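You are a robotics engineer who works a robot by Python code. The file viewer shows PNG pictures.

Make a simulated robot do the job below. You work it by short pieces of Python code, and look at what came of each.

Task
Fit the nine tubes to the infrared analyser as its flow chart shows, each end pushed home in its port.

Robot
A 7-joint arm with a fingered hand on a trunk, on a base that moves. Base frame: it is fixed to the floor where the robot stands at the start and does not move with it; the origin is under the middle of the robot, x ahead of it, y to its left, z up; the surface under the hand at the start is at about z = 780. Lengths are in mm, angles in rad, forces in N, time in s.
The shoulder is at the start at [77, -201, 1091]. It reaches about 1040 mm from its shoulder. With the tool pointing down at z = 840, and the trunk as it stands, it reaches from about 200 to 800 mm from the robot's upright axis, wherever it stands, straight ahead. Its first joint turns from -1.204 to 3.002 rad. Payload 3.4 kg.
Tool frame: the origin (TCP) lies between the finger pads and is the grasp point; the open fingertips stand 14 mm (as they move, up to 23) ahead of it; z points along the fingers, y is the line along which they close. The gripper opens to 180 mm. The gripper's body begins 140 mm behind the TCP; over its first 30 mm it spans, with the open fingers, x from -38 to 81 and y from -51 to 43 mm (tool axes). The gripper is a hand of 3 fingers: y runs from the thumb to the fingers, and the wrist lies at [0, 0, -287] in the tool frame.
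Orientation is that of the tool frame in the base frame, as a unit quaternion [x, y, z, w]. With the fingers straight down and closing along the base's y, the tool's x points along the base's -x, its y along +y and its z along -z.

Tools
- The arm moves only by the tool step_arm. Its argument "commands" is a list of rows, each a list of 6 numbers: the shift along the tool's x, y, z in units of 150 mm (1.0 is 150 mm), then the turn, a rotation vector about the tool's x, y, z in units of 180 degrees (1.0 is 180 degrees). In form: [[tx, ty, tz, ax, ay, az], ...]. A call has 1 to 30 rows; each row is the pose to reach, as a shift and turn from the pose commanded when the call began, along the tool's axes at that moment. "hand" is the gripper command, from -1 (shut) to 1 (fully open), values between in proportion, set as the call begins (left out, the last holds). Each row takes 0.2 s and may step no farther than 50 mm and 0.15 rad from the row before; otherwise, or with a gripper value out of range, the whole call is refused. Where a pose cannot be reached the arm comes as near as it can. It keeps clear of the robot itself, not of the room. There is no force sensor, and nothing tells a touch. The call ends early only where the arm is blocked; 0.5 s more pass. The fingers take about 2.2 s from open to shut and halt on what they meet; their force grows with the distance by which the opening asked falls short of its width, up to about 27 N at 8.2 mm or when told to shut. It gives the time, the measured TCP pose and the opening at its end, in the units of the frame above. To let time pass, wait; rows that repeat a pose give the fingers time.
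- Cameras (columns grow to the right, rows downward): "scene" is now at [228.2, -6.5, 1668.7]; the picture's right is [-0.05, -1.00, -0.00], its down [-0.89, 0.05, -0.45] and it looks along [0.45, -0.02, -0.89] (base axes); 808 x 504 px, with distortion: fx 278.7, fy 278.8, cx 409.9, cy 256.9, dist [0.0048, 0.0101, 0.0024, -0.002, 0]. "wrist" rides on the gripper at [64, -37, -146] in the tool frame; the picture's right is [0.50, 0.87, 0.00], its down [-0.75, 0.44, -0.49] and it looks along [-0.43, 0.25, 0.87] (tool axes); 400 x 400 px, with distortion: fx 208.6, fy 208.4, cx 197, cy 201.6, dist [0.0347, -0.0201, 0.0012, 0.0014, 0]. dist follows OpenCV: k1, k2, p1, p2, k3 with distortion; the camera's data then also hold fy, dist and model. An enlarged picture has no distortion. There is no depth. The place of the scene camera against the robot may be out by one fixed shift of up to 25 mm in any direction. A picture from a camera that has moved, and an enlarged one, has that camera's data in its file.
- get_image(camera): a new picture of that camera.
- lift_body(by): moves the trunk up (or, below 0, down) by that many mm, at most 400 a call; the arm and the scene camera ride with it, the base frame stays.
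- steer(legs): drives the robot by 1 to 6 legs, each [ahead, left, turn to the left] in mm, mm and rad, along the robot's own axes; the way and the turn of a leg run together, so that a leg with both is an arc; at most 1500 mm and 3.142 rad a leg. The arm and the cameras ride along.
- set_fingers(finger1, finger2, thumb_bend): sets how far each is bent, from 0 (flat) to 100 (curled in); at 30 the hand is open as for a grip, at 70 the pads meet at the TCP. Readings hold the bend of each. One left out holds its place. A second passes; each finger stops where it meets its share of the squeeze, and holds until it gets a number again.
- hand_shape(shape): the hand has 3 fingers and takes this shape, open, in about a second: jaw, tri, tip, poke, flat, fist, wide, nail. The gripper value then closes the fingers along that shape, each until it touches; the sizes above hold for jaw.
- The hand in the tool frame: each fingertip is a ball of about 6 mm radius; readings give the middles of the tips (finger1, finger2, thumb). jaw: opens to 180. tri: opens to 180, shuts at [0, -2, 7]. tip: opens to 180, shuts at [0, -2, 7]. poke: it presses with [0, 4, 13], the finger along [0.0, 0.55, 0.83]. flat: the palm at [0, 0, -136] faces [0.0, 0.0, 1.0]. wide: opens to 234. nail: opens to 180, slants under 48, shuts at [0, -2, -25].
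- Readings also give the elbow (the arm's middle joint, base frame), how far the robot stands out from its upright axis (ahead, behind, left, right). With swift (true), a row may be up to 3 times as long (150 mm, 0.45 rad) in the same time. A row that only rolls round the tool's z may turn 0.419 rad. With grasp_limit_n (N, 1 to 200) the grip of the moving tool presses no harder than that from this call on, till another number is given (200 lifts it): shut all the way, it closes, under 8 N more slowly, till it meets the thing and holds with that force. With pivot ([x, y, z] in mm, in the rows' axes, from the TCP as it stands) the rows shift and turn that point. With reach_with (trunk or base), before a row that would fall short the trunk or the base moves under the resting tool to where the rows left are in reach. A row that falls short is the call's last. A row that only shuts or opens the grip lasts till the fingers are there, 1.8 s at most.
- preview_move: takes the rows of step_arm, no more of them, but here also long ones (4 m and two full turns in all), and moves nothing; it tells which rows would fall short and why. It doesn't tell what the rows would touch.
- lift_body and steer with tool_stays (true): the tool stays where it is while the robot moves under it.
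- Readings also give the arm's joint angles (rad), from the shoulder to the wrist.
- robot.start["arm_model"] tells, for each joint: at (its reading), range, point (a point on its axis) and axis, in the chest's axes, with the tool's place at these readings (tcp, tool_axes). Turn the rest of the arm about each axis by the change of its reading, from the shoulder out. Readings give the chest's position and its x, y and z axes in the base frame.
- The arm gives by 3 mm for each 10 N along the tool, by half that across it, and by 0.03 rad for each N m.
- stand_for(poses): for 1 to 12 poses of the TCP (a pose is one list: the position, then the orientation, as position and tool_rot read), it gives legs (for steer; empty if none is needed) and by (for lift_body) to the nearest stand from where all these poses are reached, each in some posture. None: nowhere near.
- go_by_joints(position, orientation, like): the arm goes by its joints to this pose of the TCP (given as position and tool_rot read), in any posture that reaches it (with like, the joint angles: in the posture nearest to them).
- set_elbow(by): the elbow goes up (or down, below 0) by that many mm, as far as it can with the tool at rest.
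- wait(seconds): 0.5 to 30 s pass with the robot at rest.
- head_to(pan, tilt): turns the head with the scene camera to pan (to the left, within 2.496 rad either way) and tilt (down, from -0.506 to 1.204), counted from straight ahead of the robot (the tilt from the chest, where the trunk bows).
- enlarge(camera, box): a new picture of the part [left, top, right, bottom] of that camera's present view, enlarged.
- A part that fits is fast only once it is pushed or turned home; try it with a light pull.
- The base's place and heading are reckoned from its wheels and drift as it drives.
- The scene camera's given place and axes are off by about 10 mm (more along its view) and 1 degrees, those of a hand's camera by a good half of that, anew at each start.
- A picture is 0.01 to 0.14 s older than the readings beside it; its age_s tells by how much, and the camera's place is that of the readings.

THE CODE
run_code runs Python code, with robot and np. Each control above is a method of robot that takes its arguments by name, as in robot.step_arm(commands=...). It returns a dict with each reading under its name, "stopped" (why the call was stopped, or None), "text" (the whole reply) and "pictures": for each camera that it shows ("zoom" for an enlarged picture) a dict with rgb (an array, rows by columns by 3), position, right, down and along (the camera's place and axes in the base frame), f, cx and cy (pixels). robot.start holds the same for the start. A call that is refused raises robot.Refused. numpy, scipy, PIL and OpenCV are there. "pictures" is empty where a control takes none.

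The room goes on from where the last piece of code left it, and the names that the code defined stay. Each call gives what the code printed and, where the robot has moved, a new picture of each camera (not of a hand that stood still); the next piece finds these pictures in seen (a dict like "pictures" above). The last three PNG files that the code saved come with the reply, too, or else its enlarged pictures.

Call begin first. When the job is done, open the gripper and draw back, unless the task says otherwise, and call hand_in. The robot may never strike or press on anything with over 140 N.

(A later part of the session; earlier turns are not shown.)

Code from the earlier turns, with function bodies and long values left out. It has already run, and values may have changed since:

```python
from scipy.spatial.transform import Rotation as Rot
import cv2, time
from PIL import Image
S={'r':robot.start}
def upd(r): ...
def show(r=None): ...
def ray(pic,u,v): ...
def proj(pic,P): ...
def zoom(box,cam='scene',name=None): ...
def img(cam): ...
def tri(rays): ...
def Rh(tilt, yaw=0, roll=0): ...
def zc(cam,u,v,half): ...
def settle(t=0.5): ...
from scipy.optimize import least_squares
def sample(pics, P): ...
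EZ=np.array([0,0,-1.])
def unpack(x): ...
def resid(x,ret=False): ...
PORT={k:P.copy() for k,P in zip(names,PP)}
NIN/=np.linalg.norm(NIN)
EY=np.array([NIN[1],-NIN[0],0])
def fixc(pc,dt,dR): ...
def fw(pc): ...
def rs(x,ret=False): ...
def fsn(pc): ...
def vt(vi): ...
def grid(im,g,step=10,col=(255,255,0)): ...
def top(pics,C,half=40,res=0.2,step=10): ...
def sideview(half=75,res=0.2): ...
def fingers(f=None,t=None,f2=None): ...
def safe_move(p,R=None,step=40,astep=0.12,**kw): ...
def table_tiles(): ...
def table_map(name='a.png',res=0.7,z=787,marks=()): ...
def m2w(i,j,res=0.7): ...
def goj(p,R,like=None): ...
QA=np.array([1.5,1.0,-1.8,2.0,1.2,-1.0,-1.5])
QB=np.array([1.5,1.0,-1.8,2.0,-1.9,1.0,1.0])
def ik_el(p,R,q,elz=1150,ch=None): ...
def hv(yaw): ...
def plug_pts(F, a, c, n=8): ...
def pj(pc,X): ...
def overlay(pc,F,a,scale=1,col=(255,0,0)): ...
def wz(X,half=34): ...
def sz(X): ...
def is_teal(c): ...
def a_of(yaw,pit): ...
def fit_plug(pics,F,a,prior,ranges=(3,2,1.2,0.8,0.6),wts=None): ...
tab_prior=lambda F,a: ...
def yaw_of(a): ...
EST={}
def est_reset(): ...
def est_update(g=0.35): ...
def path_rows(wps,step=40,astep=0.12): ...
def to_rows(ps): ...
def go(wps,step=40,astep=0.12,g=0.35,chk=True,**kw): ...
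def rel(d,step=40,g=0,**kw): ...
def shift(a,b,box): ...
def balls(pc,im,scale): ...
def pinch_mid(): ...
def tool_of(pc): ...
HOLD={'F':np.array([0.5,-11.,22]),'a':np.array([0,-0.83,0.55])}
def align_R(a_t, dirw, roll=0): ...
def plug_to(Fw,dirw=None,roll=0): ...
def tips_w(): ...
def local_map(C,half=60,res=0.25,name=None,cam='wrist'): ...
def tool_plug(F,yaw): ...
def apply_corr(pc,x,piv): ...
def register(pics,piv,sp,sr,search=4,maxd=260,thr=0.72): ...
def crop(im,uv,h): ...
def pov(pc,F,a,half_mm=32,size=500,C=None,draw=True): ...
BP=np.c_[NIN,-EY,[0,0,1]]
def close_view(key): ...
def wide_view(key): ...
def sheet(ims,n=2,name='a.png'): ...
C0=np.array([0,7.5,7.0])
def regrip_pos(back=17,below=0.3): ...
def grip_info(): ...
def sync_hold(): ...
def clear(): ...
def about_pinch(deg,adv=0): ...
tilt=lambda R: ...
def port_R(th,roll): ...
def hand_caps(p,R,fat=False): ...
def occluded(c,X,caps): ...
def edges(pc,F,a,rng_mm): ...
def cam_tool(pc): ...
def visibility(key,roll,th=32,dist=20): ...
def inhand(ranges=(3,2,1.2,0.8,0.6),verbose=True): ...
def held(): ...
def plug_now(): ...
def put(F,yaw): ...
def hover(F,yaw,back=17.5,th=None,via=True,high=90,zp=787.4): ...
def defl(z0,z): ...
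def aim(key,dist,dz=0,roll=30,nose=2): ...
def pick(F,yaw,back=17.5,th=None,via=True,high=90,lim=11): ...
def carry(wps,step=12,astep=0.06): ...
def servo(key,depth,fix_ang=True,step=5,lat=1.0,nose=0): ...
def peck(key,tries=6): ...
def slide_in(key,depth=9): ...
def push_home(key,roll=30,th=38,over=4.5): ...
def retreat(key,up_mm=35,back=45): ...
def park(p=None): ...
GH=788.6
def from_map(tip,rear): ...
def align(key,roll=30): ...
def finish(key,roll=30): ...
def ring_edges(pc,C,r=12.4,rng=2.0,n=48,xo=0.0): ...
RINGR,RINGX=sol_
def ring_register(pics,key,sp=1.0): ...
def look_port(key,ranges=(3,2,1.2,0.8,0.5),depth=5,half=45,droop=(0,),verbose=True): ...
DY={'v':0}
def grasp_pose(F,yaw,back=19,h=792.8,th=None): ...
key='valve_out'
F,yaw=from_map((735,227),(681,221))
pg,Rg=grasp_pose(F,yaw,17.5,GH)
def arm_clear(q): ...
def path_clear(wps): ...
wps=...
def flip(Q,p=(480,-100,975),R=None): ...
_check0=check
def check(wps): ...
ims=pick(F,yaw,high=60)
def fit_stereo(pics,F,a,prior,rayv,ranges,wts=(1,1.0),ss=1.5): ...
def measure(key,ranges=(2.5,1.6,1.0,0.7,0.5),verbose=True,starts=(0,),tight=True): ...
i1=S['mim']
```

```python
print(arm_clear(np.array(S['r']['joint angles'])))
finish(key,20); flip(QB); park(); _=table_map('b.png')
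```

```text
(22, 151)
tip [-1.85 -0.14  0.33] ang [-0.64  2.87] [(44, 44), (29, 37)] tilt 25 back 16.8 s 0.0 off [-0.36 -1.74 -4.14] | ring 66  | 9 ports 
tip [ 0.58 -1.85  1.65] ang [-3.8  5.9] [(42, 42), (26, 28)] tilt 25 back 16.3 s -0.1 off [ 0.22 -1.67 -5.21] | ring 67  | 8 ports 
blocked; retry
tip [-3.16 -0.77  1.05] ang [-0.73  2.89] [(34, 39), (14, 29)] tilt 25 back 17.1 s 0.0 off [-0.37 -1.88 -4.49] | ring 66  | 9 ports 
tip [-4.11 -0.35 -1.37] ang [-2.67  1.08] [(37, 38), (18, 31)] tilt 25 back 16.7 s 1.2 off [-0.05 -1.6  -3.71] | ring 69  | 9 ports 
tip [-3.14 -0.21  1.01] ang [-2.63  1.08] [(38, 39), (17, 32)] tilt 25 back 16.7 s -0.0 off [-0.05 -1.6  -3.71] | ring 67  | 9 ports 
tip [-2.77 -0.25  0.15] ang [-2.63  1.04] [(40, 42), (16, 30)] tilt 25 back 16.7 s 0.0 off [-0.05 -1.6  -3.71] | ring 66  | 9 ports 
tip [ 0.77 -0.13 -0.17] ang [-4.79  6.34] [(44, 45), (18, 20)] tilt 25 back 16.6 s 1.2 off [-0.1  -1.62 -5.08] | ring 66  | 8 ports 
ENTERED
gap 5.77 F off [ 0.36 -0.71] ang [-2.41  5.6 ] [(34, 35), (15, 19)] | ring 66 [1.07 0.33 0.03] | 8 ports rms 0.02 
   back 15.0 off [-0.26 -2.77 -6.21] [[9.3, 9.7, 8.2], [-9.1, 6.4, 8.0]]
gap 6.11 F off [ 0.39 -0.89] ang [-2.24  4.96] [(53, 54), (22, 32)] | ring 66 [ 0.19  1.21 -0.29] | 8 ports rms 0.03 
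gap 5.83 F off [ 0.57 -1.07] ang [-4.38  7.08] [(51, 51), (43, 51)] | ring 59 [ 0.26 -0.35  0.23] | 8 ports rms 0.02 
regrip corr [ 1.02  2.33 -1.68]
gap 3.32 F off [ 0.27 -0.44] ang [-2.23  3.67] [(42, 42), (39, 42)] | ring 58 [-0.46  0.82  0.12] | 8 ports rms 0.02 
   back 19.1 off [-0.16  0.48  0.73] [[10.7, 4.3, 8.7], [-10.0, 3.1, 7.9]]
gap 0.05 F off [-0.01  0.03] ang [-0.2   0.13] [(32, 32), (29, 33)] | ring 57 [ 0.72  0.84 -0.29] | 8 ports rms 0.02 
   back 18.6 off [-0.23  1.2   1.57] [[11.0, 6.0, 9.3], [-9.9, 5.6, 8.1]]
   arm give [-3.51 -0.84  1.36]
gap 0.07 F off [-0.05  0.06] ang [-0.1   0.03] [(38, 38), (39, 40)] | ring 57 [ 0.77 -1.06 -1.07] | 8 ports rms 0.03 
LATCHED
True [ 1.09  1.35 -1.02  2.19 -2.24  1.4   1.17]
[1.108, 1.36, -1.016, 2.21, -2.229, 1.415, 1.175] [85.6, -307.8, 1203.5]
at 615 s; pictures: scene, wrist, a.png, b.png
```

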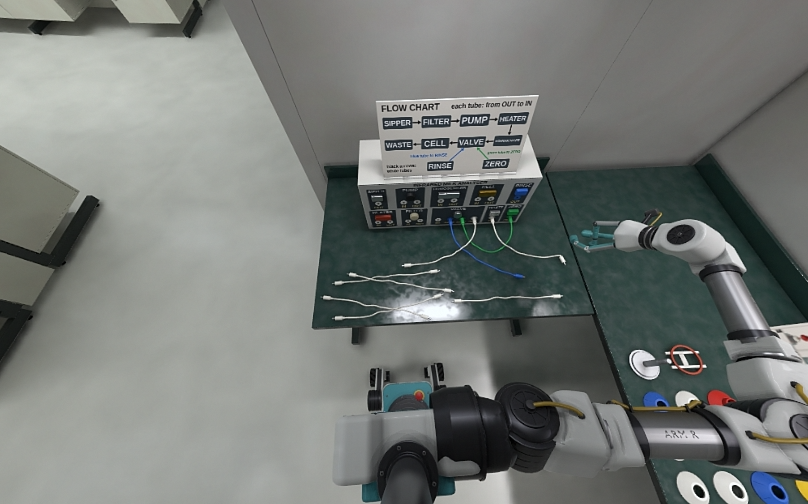

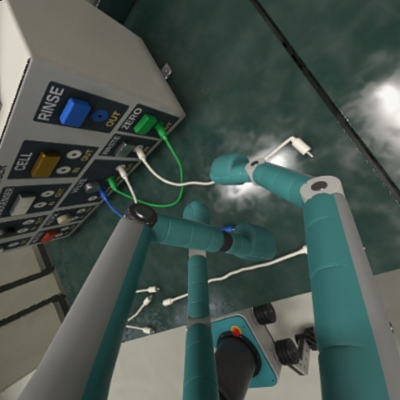

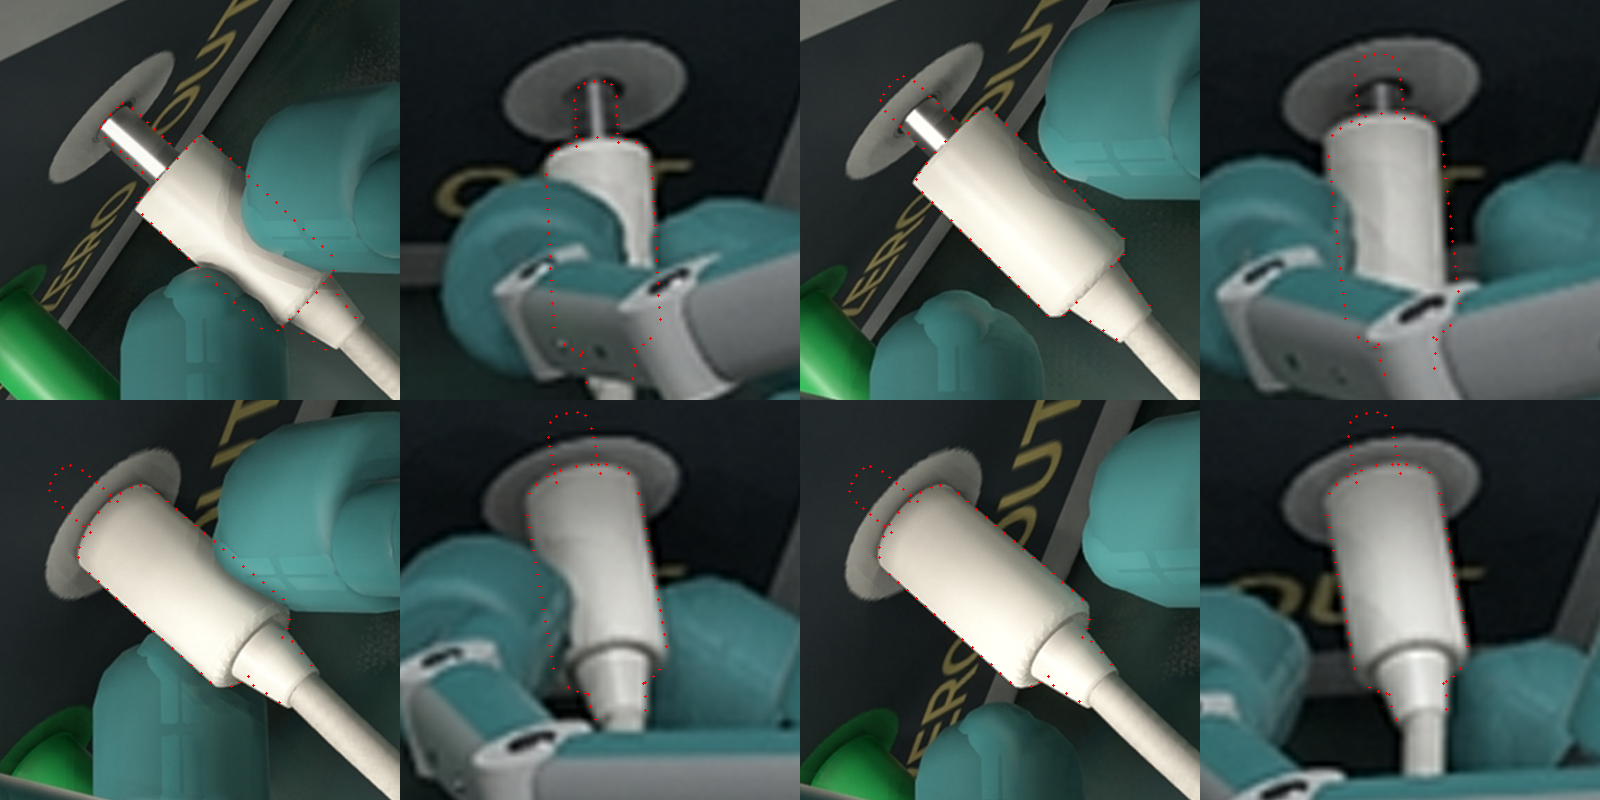

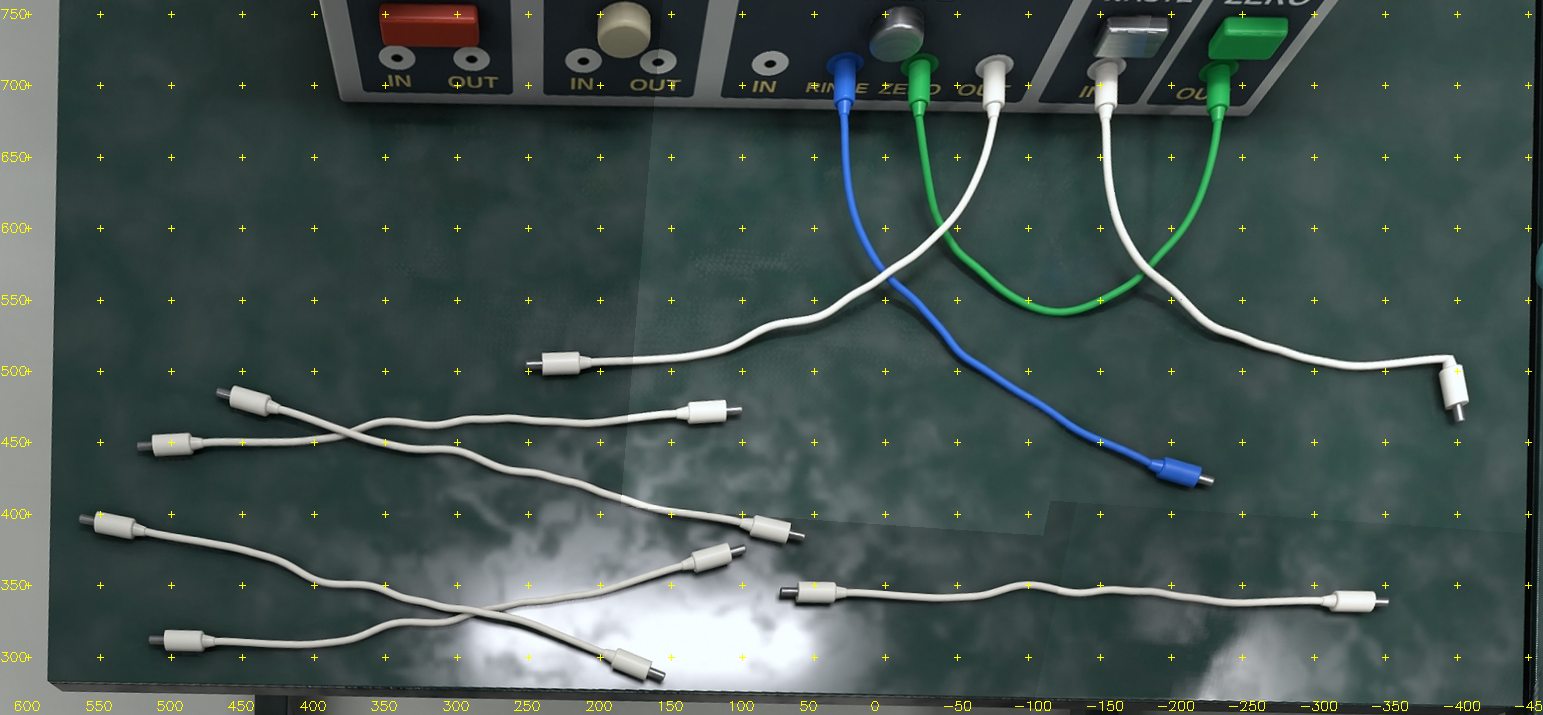

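```python
key='rinse'
F,yaw=from_map((1214,482),(1163,467)); print(F,yaw)
ims=pick(F,yaw)
carry([plug_to([470,-225,860],hv(-90)),plug_to([545,-230,940],hv(-45)),aim(key,55,10,roll=15)]); ims.append(inhand()); sheet(ims,4,'b.png')
sheet(align(key,25)); print(S['r']['joint angles'],arm_clear(np.array(S['r']['joint angles'])))
```

```text
[ 425.73 -219.15  787.4 ] -106.38954033403476
plug [ 425.5  -217.19  786.41] yaw -107.4 pitch 1.8 [(54, 54)] moved [-0.24  1.96 -0.99]
at table: shift [ 0.16  0.18 -0.14] [(58, 61)] z meas/cmd 798.9/798.7 finger defl [-0.03 -0.02] [-0.18 -0.41]
inhand F [ 0.63 -6.46 20.68] a [ 0.04 -0.8   0.6 ] tilt 37.2 back 17.1 off [ 0.27 -1.12 -1.49] [(49, 50)] [[10.9, 5.8, 8.3], [-10.4, 6.2, 9.4]]
inhand F [ 1.74 -8.33 16.64] a [ 0.1  -0.93  0.36] tilt 21.0 back 17.1 off [-0.52 -0.88 -2.14] [(45, 53)] [[9.4, 7.2, 7.3], [-10.4, 6.2, 9.4]]
tip [-20.4   -1.9    1.07] ang [0.85 3.63] [(42, 44), (23, 29)] tilt 23 back 17.7 s 0.5 off [-0.98 -0.56 -1.38] | no ports | 3 ports 
tip [-8.18  1.08  0.43] ang [0.46 2.37] [(45, 48), (23, 30)] tilt 22 back 17.8 s -0.7 off [-0.74 -0.71 -1.81] | ring 55  | ring 60 
[1.41, 1.105, -1.429, 0.909, -1.086, 1.194, -0.302] (56, 272)
at 646 s; pictures: scene, wrist, b.png, a.png
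```

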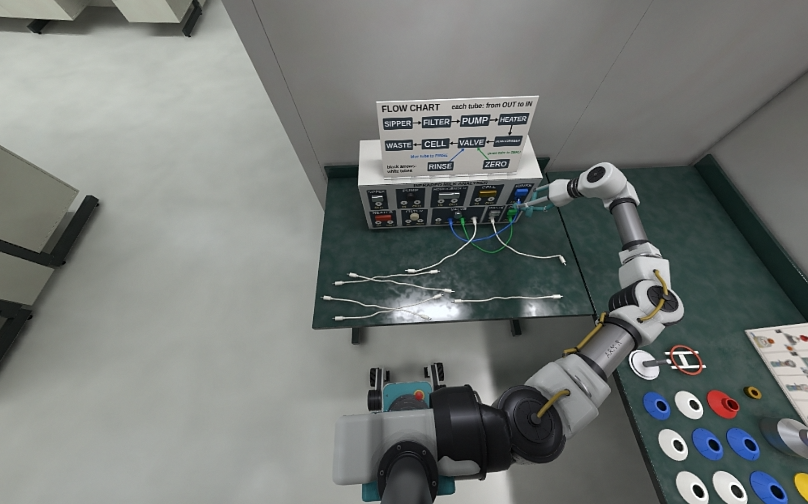

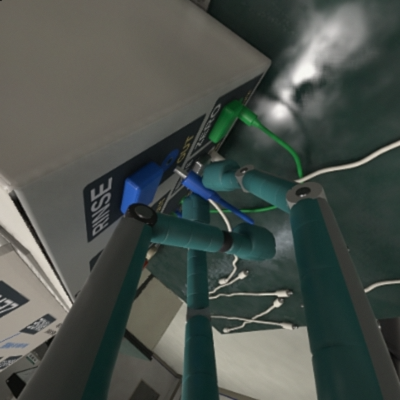

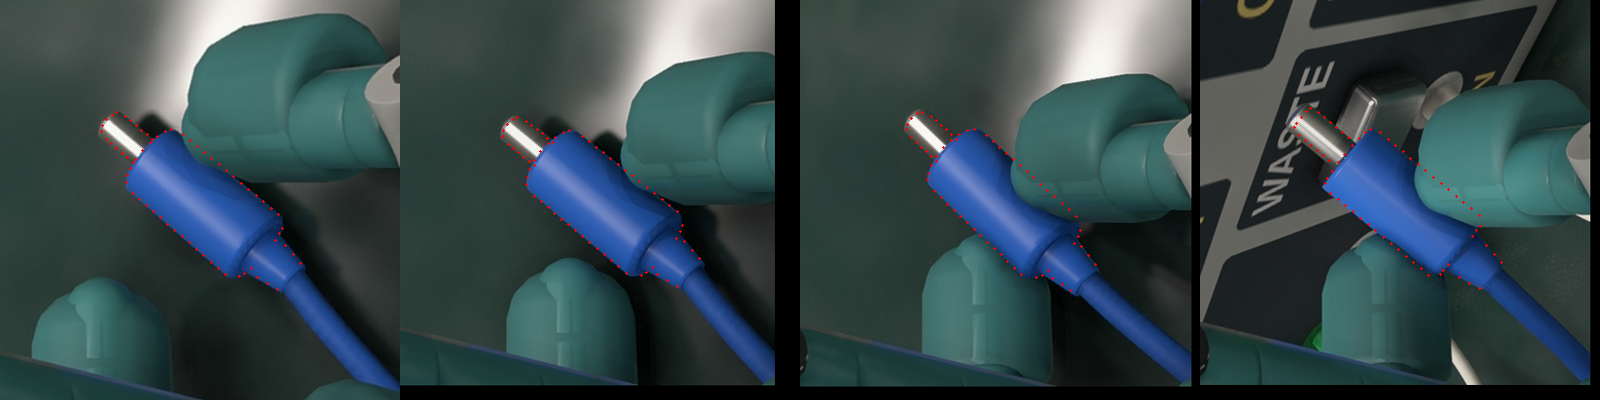

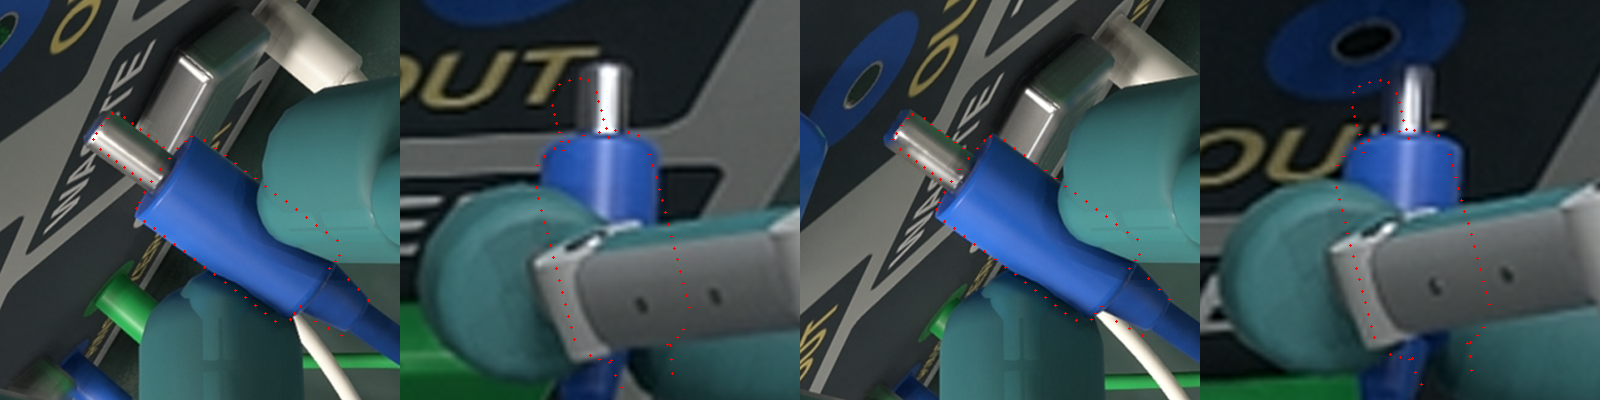

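```python
def measure(key,ranges=(2.5,1.6,1.0,0.7,0.5),verbose=True,starts=(0,),tight=True,pitches=(0,),drops=(0,)):
    port=PORT[key]; w0=fw(img('wrist')); p,R=tool_of(w0)
    Fw=p+R@HOLD['F']; uv=proj(w0,Fw-R@HOLD['a']*9); near=np.linalg.norm(Fw-port)<21
    zf=fw(zc('wrist',uv[0],uv[1],42))
    if near: (zf,),tw=ring_register([zf],key)
    if not near or tw=='ring: few':
        zwide=fw(zoom([50,30,270,250],'wrist')); (zf,zwide),xw,tw=register([zf,zwide],port,0.8,0.002,maxd=170)
    p,R=tool_of(zf)
    zs=sz(port+[-15,0,20]); (zs,),xs_,ts=register([zs],port,3,0.002,search=5,maxd=330)
    if ts.startswith('no') or int(ts.split()[0])<3: (zs,),ts=ring_register([zs],key,3)
    pics=[zf,zs]; zf['caps']=zs['caps']=hand_caps(p,R)
    m=p+R@pinch_mid(); F0=p+R@HOLD['F']; a0=R@HOLD['a']; rayv=port-zf['position']; rayv/=np.linalg.norm(rayv)
    best=None; c0=F0-a0*17
    for s in starts:
      for pt in pitches:
        for dr in drops:
            # pivot within the plane of the wrist camera's ray, so the wrist view stays matched
            v=c0-zf['position']; v/=np.linalg.norm(v); ax=np.cross(v,a0); ax/=np.linalg.norm(ax)
            a1=Rot.from_rotvec(ax*np.radians(pt)).as_matrix()@a0; F1=c0+v*dr+a1*17-NIN*s
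            def pr(F,a):
                d=m-F; d=R.T@(d-a*(d@a))-HOLD['off']; return np.r_[d/(np.array([0.7,1.0,1.2]) if tight else 2.0),(a-a1)/0.1]
            r_=fit_stereo(pics,F1,a1,pr,rayv,ranges); sc=r_[2][0][0]+1.3*r_[2][1][0]
            if best is None or sc>best[0]: best=(sc,r_)
    F,a,qq,s=best[1]; p=p+rayv*s; m=m+rayv*s; zf['position']=zf['position']+rayv*s
    tip=F+a*11; e=BP.T@(tip-port); ang=np.degrees((BP.T@a)[1:]); d=m-F; off=R.T@(d-a*(d@a))
    HOLD['F'],HOLD['a']=R.T@(F-p),R.T@a; HOLD['off']=0.6*HOLD['off']+0.4*off
    if verbose: print('tip',e,'ang',ang,qq,'tilt %.0f/%.0f back %.1f s %.1f'%(tilt(R),np.degrees(np.arcsin(HOLD['a'][2])),-d@a,s),'off',off,'|',tw[:8],'|',ts[:8])
    S['m']=dict(F=F,a=a,p=p,R=R,e=e,ang=ang,pics=pics,qq=qq,gap=(port-F)@NIN); S['mim']=np.hstack([pov(pc,F,a,28,400,F-a*6) for pc in pics])
    return e,ang
measure(key,pitches=(0,6,12,18,24),drops=(0,2.5)); i1=S['mim']; measure(key); sheet([i1,S['mim']])
```

```text
tip [-8.41 -0.92  2.7 ] ang [-5.18  8.97] [(50, 51), (29, 32)] tilt 22/12 back 17.6 s -1.7 off [-0.19 -0.83 -3.82] | ring 55  | ring 61 
tip [-7.83  0.37  1.54] ang [-5.55  9.42] [(49, 51), (16, 23)] tilt 22/11 back 17.6 s 0.1 off [-0.06 -0.82 -4.04] | ring 55  | ring 60
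at 646 s; pictures: a.png
```

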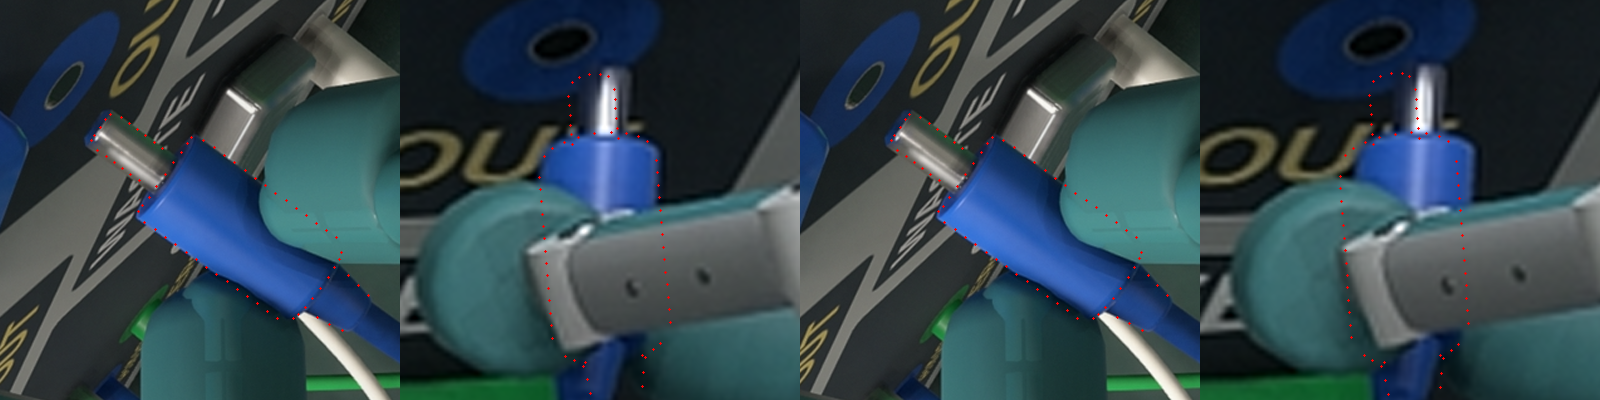

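```python
m=S['m']; out=[]
for pc in m['pics']:
    C=m['F']+m['a']*2; size=800; s=size/2/(30*pc['f']/np.linalg.norm(C-pc['position'])); uv=pj(pc,C)[0]
    im=pov(pc,m['F'],m['a'],30,size,C,False); pc['M']=(s,uv,size)
    th=np.linspace(0,6.28,30)
    for r_ in (3.6,RINGR):
        for u,v in pj(pc,PORT[key]+r_*(np.cos(th)[:,None]*EY+np.sin(th)[:,None]*EZ)): cv2.circle(im,(int(s*(u-uv[0])+400),int(s*(v-uv[1])+400)),1,(255,255,0),-1)
    out.append(im)
Image.fromarray(np.hstack(out)).save('a.png'); Image.fromarray(m['pics'][1]['rgb']).save('b.png'); print(S['r']['fingertips'])
```

```text
[[9.4, 7.2, 7.3], [-10.4, 6.2, 9.4], [-0.3, 53.9, -37.4]]
at 646 s; pictures: a.png, b.png
```

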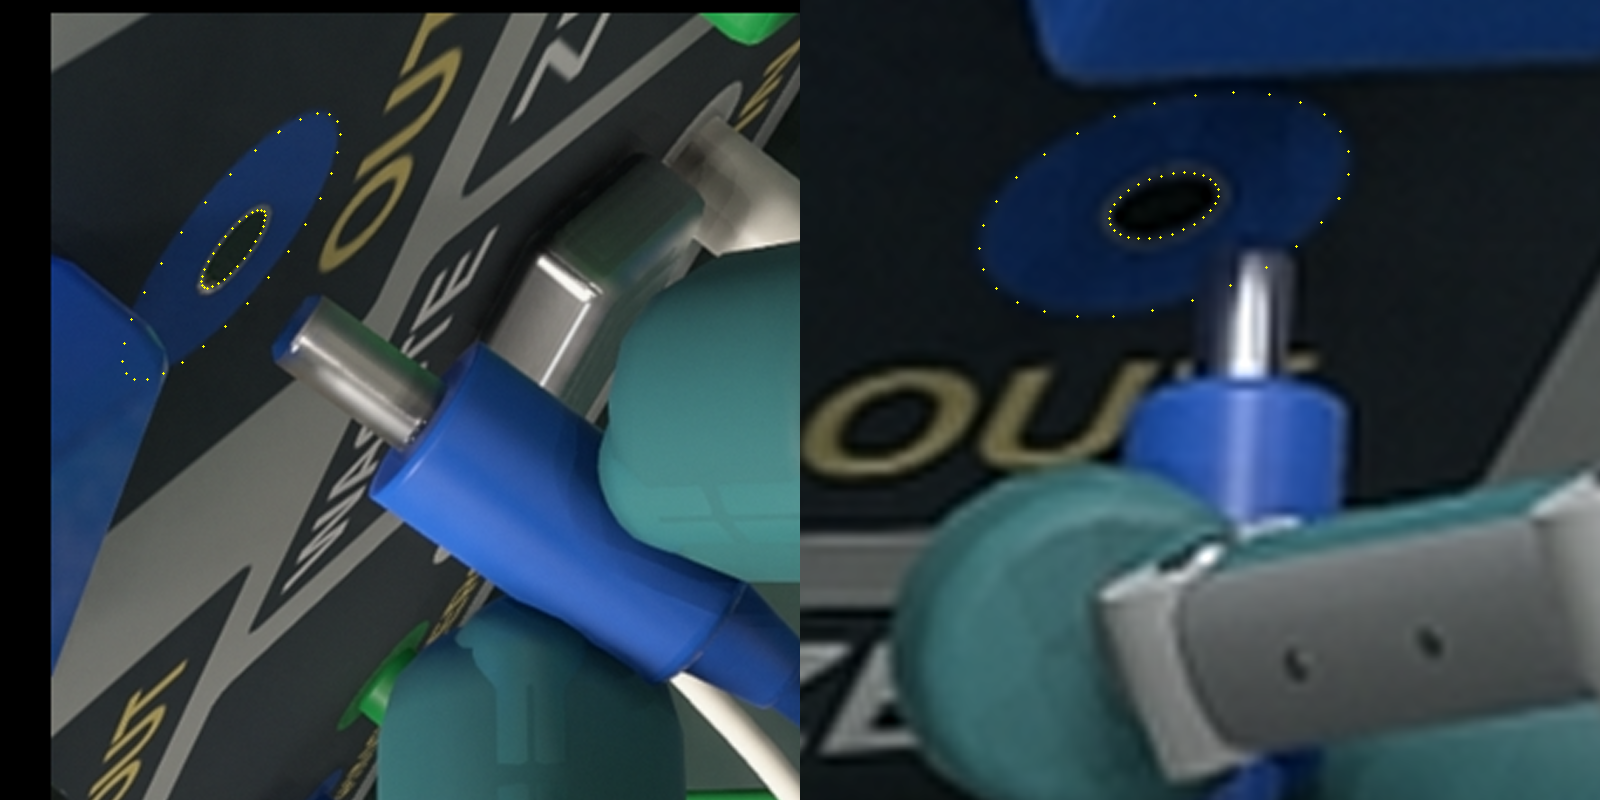

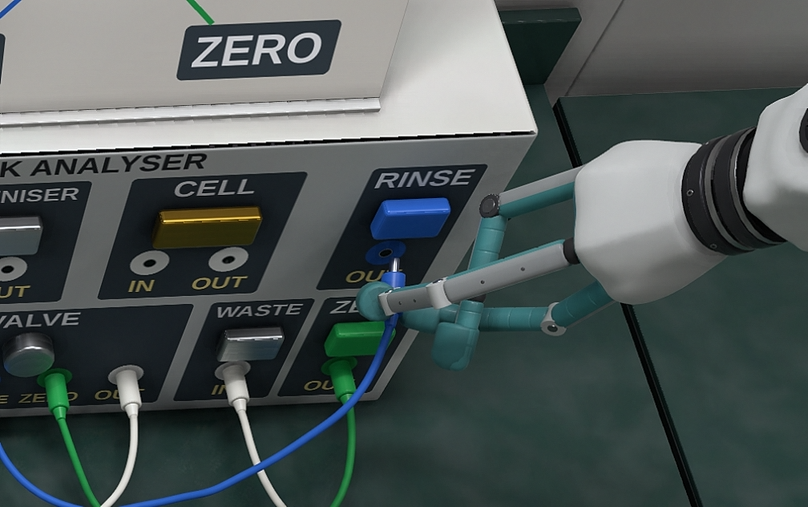

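```python
def unz(pc,u,v):
    s,uv,size=pc['M']; return ray({**pc,'dist':None},uv[0]+(u-size/2)/s,uv[1]+(v-size/2)/s)
pw,ps=m['pics']
T1,e1=tri([unz(pw,297,326),unz(ps,454,262)]); T2,e2=tri([unz(pw,425,418),unz(ps,440,400)])
a_=(T1-T2)/np.linalg.norm(T1-T2); print(BP.T@(T1-PORT[key]),e1,BP.T@(T2-PORT[key]),e2,np.linalg.norm(T1-T2),np.degrees(BP.T@a_),m['R'].T@a_)
HOLD['F'],HOLD['a']=m['R'].T@(T2-m['p']),m['R'].T@a_; HOLD['off']=np.array([0,-0.5,-3.5])
measure(key,(1.5,1,0.7,0.5),tight=False); i1=S['mim']; measure(key,(1.5,1,0.7,0.5),tight=False); sheet([i1,S['mim']]); print(HOLD)
```

```text
[-8.62 -2.75  4.57] [np.float64(0.022807809932109353), np.float64(0.022807809932075308)] [-18.94  -0.51   1.97] [np.float64(0.589604574539271), np.float64(0.5896045745393144)] 10.875984537124811 [ 54.37 -11.78  13.7 ] [ 0.16 -0.98  0.08]
tip [-8.9  -2.44  4.07] ang [-10.96  13.94] [(47, 50), (29, 34)] tilt 22/5 back 17.0 s -1.3 off [ 0.46 -0.39 -5.57] | ring 55  | ring 60 
tip [-8.71 -1.86  3.54] ang [-10.09  13.39] [(48, 49), (24, 35)] tilt 22/6 back 17.0 s -1.9 off [ 0.61 -0.51 -6.03] | ring 55  | ring 61 
{'F': array([ 1.17, -9.6 , 16.04]), 'a': array([ 0.13, -0.99,  0.1 ]), 'pin': None, 'off': array([ 0.35, -0.48, -5.01]), 'q': 45}
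at 646 s; pictures: a.png
```

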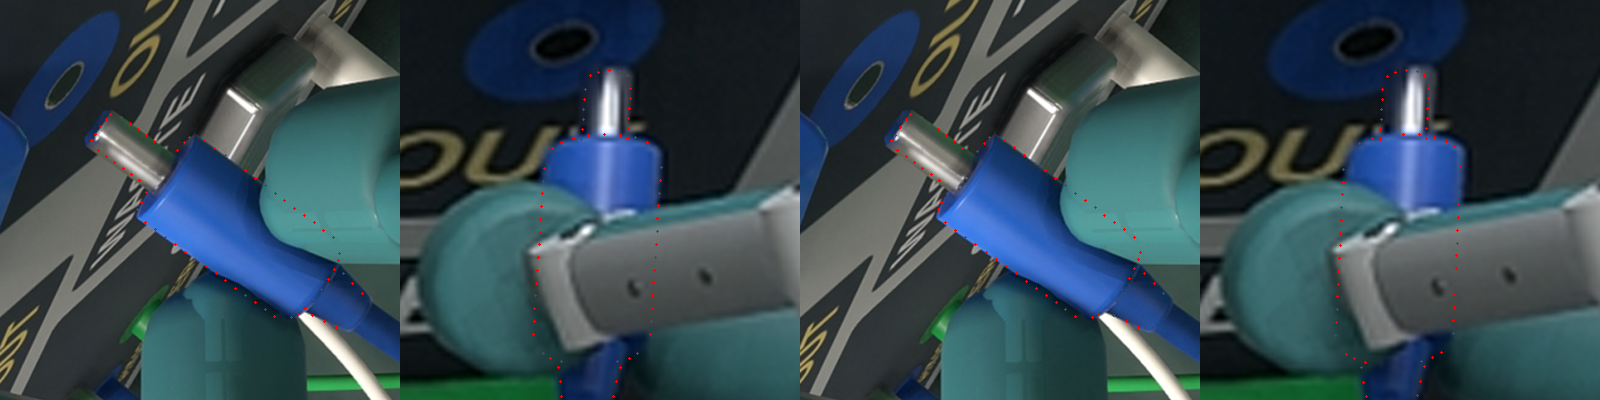

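```python
def gp(F,yaw,h,th): return grasp_pose(F,yaw,17,h,th)
rel(-NIN*35,step=8)
wps=[gp([560,-230,0],-40,925,30),gp([480,-222,0],-85,850,25),gp([445,-215,0],-98,812,15)]
print(check(wps)); go(wps,step=14,astep=0.07); print(held())
go([gp([445,-215,0],-98,793.5,12)],step=5); fingers(63); rel([0,0,50],step=12,g=0.5); settle(2)
park(); _=table_map()
```

```text
every row is in reach
False
at 666 s; pictures: scene, wrist, a.png
```

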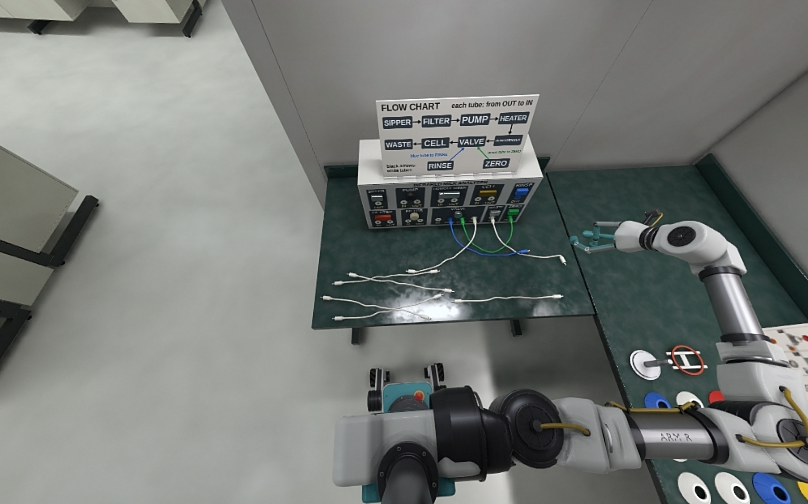

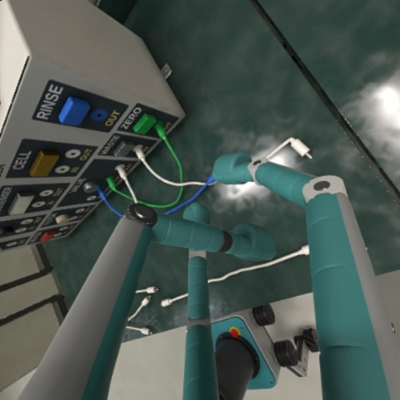

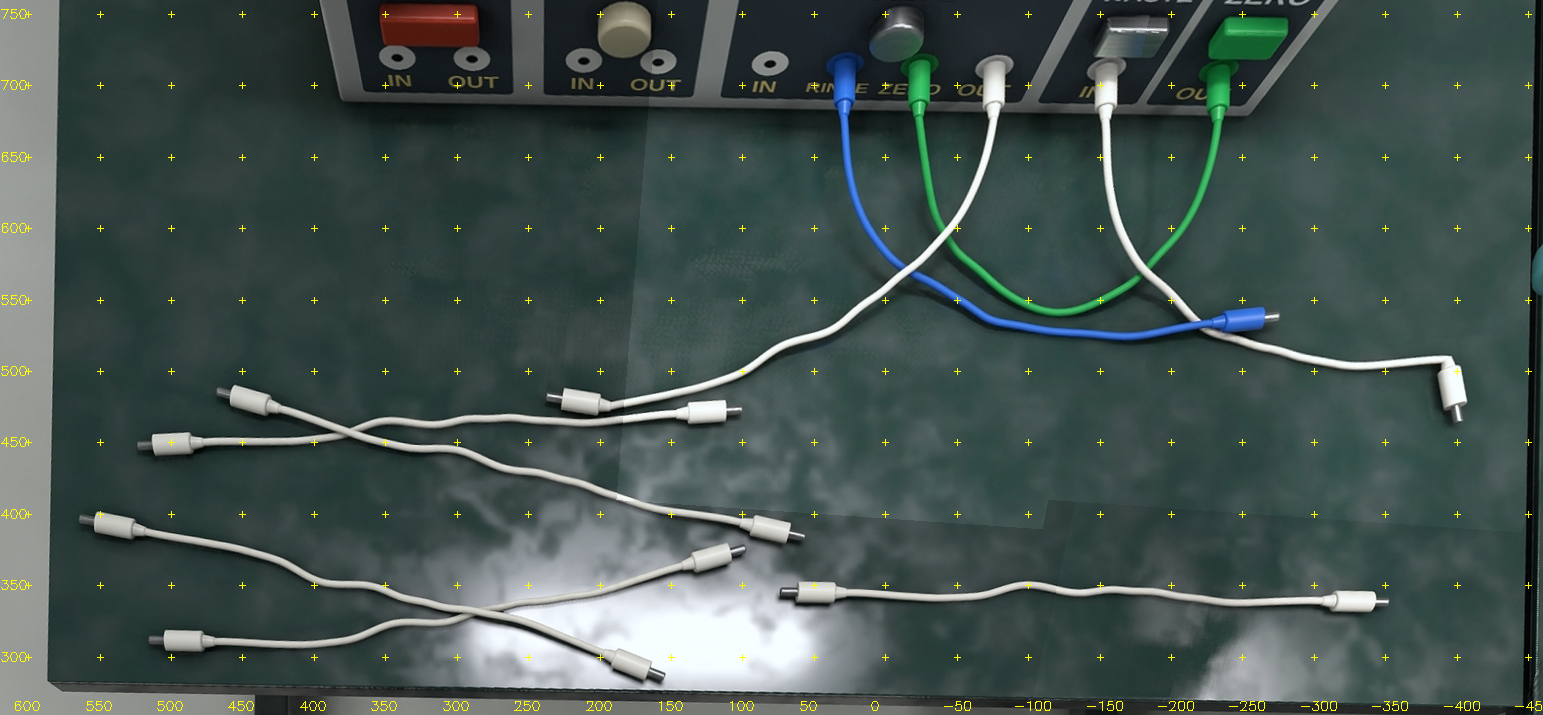

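```python
def put_rel(F,yaw,lift=25):
    Fw,aw=plug_now(); Rz=Rot.from_euler('z',(yaw-yaw_of(aw)+180)%360-180,degrees=True).as_matrix(); R=Rz@EST['R']
    p=np.array([F[0],F[1],0])-R@HOLD['F']; p[2]=GH+0.7-(R@C0)[2]
    go([(EST['p']+[0,0,lift-16],None),(p+[0,0,lift],R),(p+[0,0,6],R,6),(p,R,3)],step=12,astep=0.07); print('held',held()); fingers(63); rel([0,0,40],step=10,g=0.4)
F,yaw=from_map((1459,420),(1450,366)); print(F,yaw)
DY['v']=180; GH=789.3
try: ims=pick(F,yaw,back=14,th=20)
finally: DY['v']=0; GH=788.6
sheet(ims,3,'b.png')
put_rel([405,-340],-100); park(); _=table_map()
```

```text
[ 477.5  -399.38  787.4 ] -170.5376777919743
plug [ 473.58 -398.65  786.44] yaw -168.6 pitch 0.4 [(61, 64)] moved [-3.92  0.74 -0.96]
at table: shift [ 0.36 -1.    0.36] [(66, 68)] z meas/cmd 800.8/798.4 finger defl [-0.09 -0.08] [0.06 0.15]
inhand F [ 1.31 20.11  5.81] a [ 0.03  0.94 -0.34] tilt -19.9 back 13.5 off [-0.37 -0.83 -2.31] [(48, 50)] [[10.8, 6.2, 8.1], [-9.6, 7.0, 8.1]]
held True
at 688 s; pictures: scene, wrist, b.png, a.png
```

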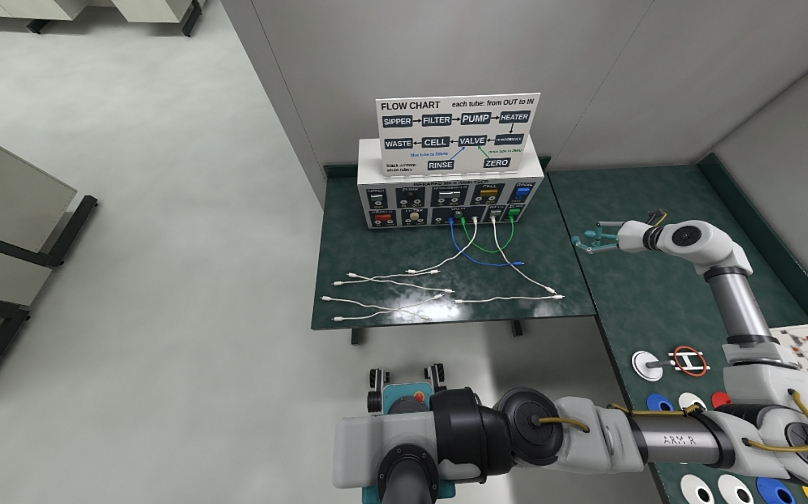

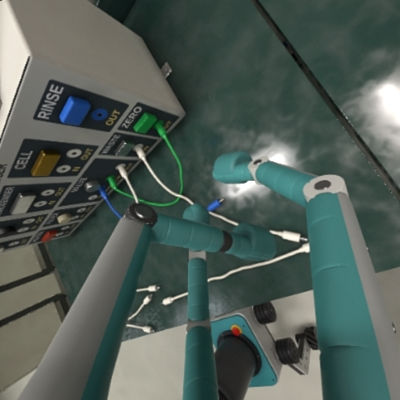

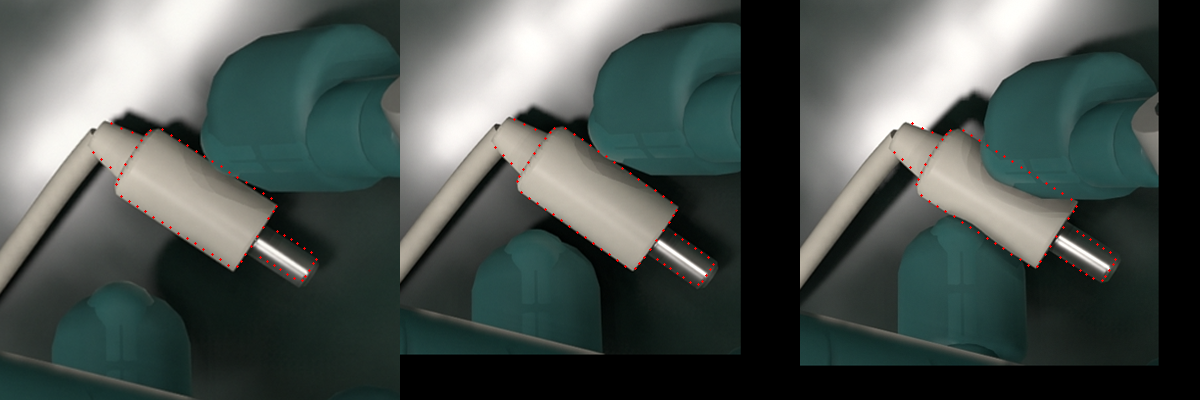

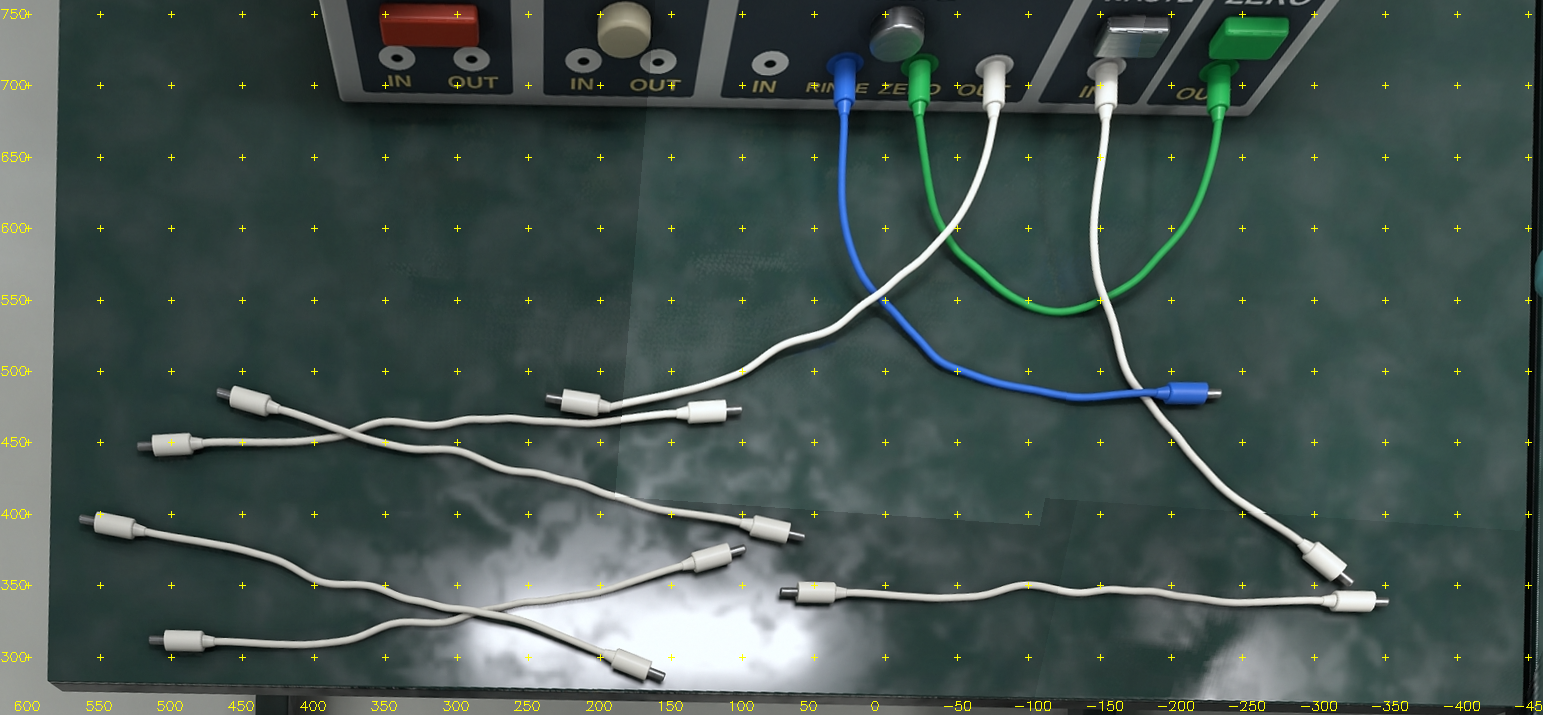

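```python
def align(key,roll=30,nose=2):
    carry([aim(key,22,roll=roll,nose=nose)]); measure(key,(3,2,1.2,0.7,0.5),pitches=(-5,0,6,12,18),drops=(0,2.5),tight=False); i1=S['mim']
    if np.degrees(np.arcsin(HOLD['a'][2]))<17: sheet([i1]); raise RuntimeError('pitched too far')
    servo(key,-8,fix_ang=0.8,nose=nose); measure(key,pitches=(-3,0,4)); return [i1,S['mim']]
F,yaw=from_map((1221,393),(1168,392)); print(F,yaw)
ims=pick(F,yaw,back=20.5,lim=20)
carry([plug_to([505,-225,860],hv(-80)),plug_to([560,-215,930],hv(-42)),aim(key,50,5,roll=0)],step=14,astep=0.07); ims.append(inhand()); sheet(ims,4,'b.png')
sheet(align(key,0,3)); print(S['r']['joint angles'],arm_clear(np.array(S['r']['joint angles'])))
```

```text
[ 485.11 -223.65  787.4 ] -91.08092418666067
plug [ 483.   -223.33  787.65] yaw -90.7 pitch 1.2 [(53, 53)] moved [-2.11  0.32  0.25]
at table: shift [-0.63  0.38 -0.29] [(61, 64)] z meas/cmd 799.9/798.7 finger defl [-12.54  -3.96] [ 0.02 -0.03]
at table: shift [-0.63  0.38 -0.29] [(61, 64)] z meas/cmd 800.2/799.2 finger defl [-11.33  -3.  ] [ 0.01 -0.05]
at table: shift [-0.63  0.38 -0.29] [(61, 64)] z meas/cmd 800.4/799.7 finger defl [-10.59  -0.93] [ 0.03 -0.05]
inhand F [ 4.49 -6.37 25.52] a [ 0.15 -0.66  0.74] tilt 47.7 back 21.3 off [-0.88 -1.48 -1.14] [(44, 46)] [[10.2, 8.5, 9.2], [-9.3, 3.7, 8.1]]
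Traceback (most recent call last):
  File "code82", line 8, in <module>
    carry([plug_to([505,-225,860],hv(-80)),plug_to([560,-215,930],hv(-42)),aim(key,50,5,roll=0)],step=14,astep=0.07); ims.append(inhand()); sheet(ims,4,'b.png')
    ~~~~~^^^^^^^^^^^^^^^^^^^^^^^^^^^^^^^^^^^^^^^^^^^^^^^^^^^^^^^^^^^^^^^^^^^^^^^^^^^^^^^^^^^^^^^^^^^^^^^^^^^^^^^^^^^
  File "code57", line 8, in carry
    if not held(): raise RuntimeError('dropped')
                   ^^^^^^^^^^^^^^^^^^^^^^^^^^^^^
RuntimeError: dropped
at 708 s; pictures: scene, wrist, 1631_zoom.png, 1634_zoom.png, 1638_zoom.png
```

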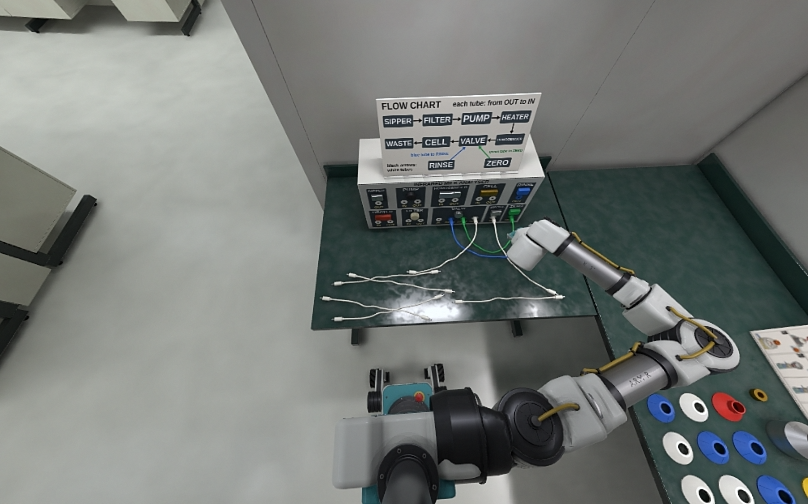

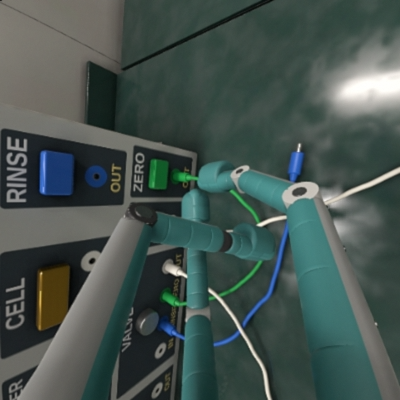

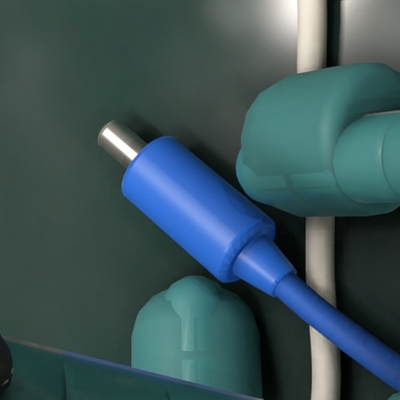

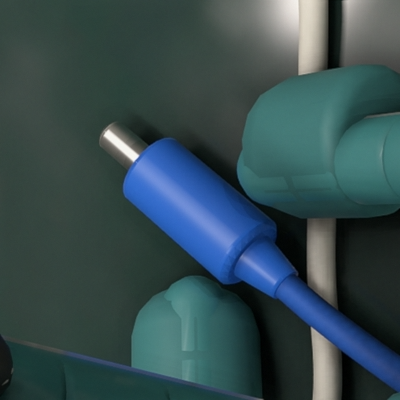

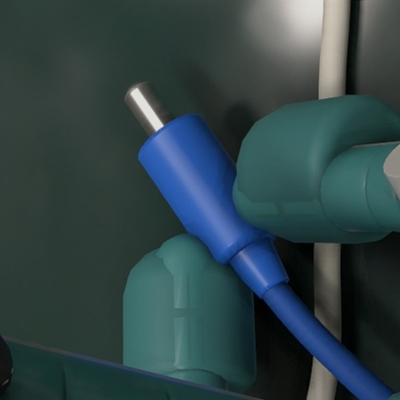

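```python
fingers(63); park(); _=table_map()
```

```text
at 712 s; pictures: scene, wrist, a.png
```

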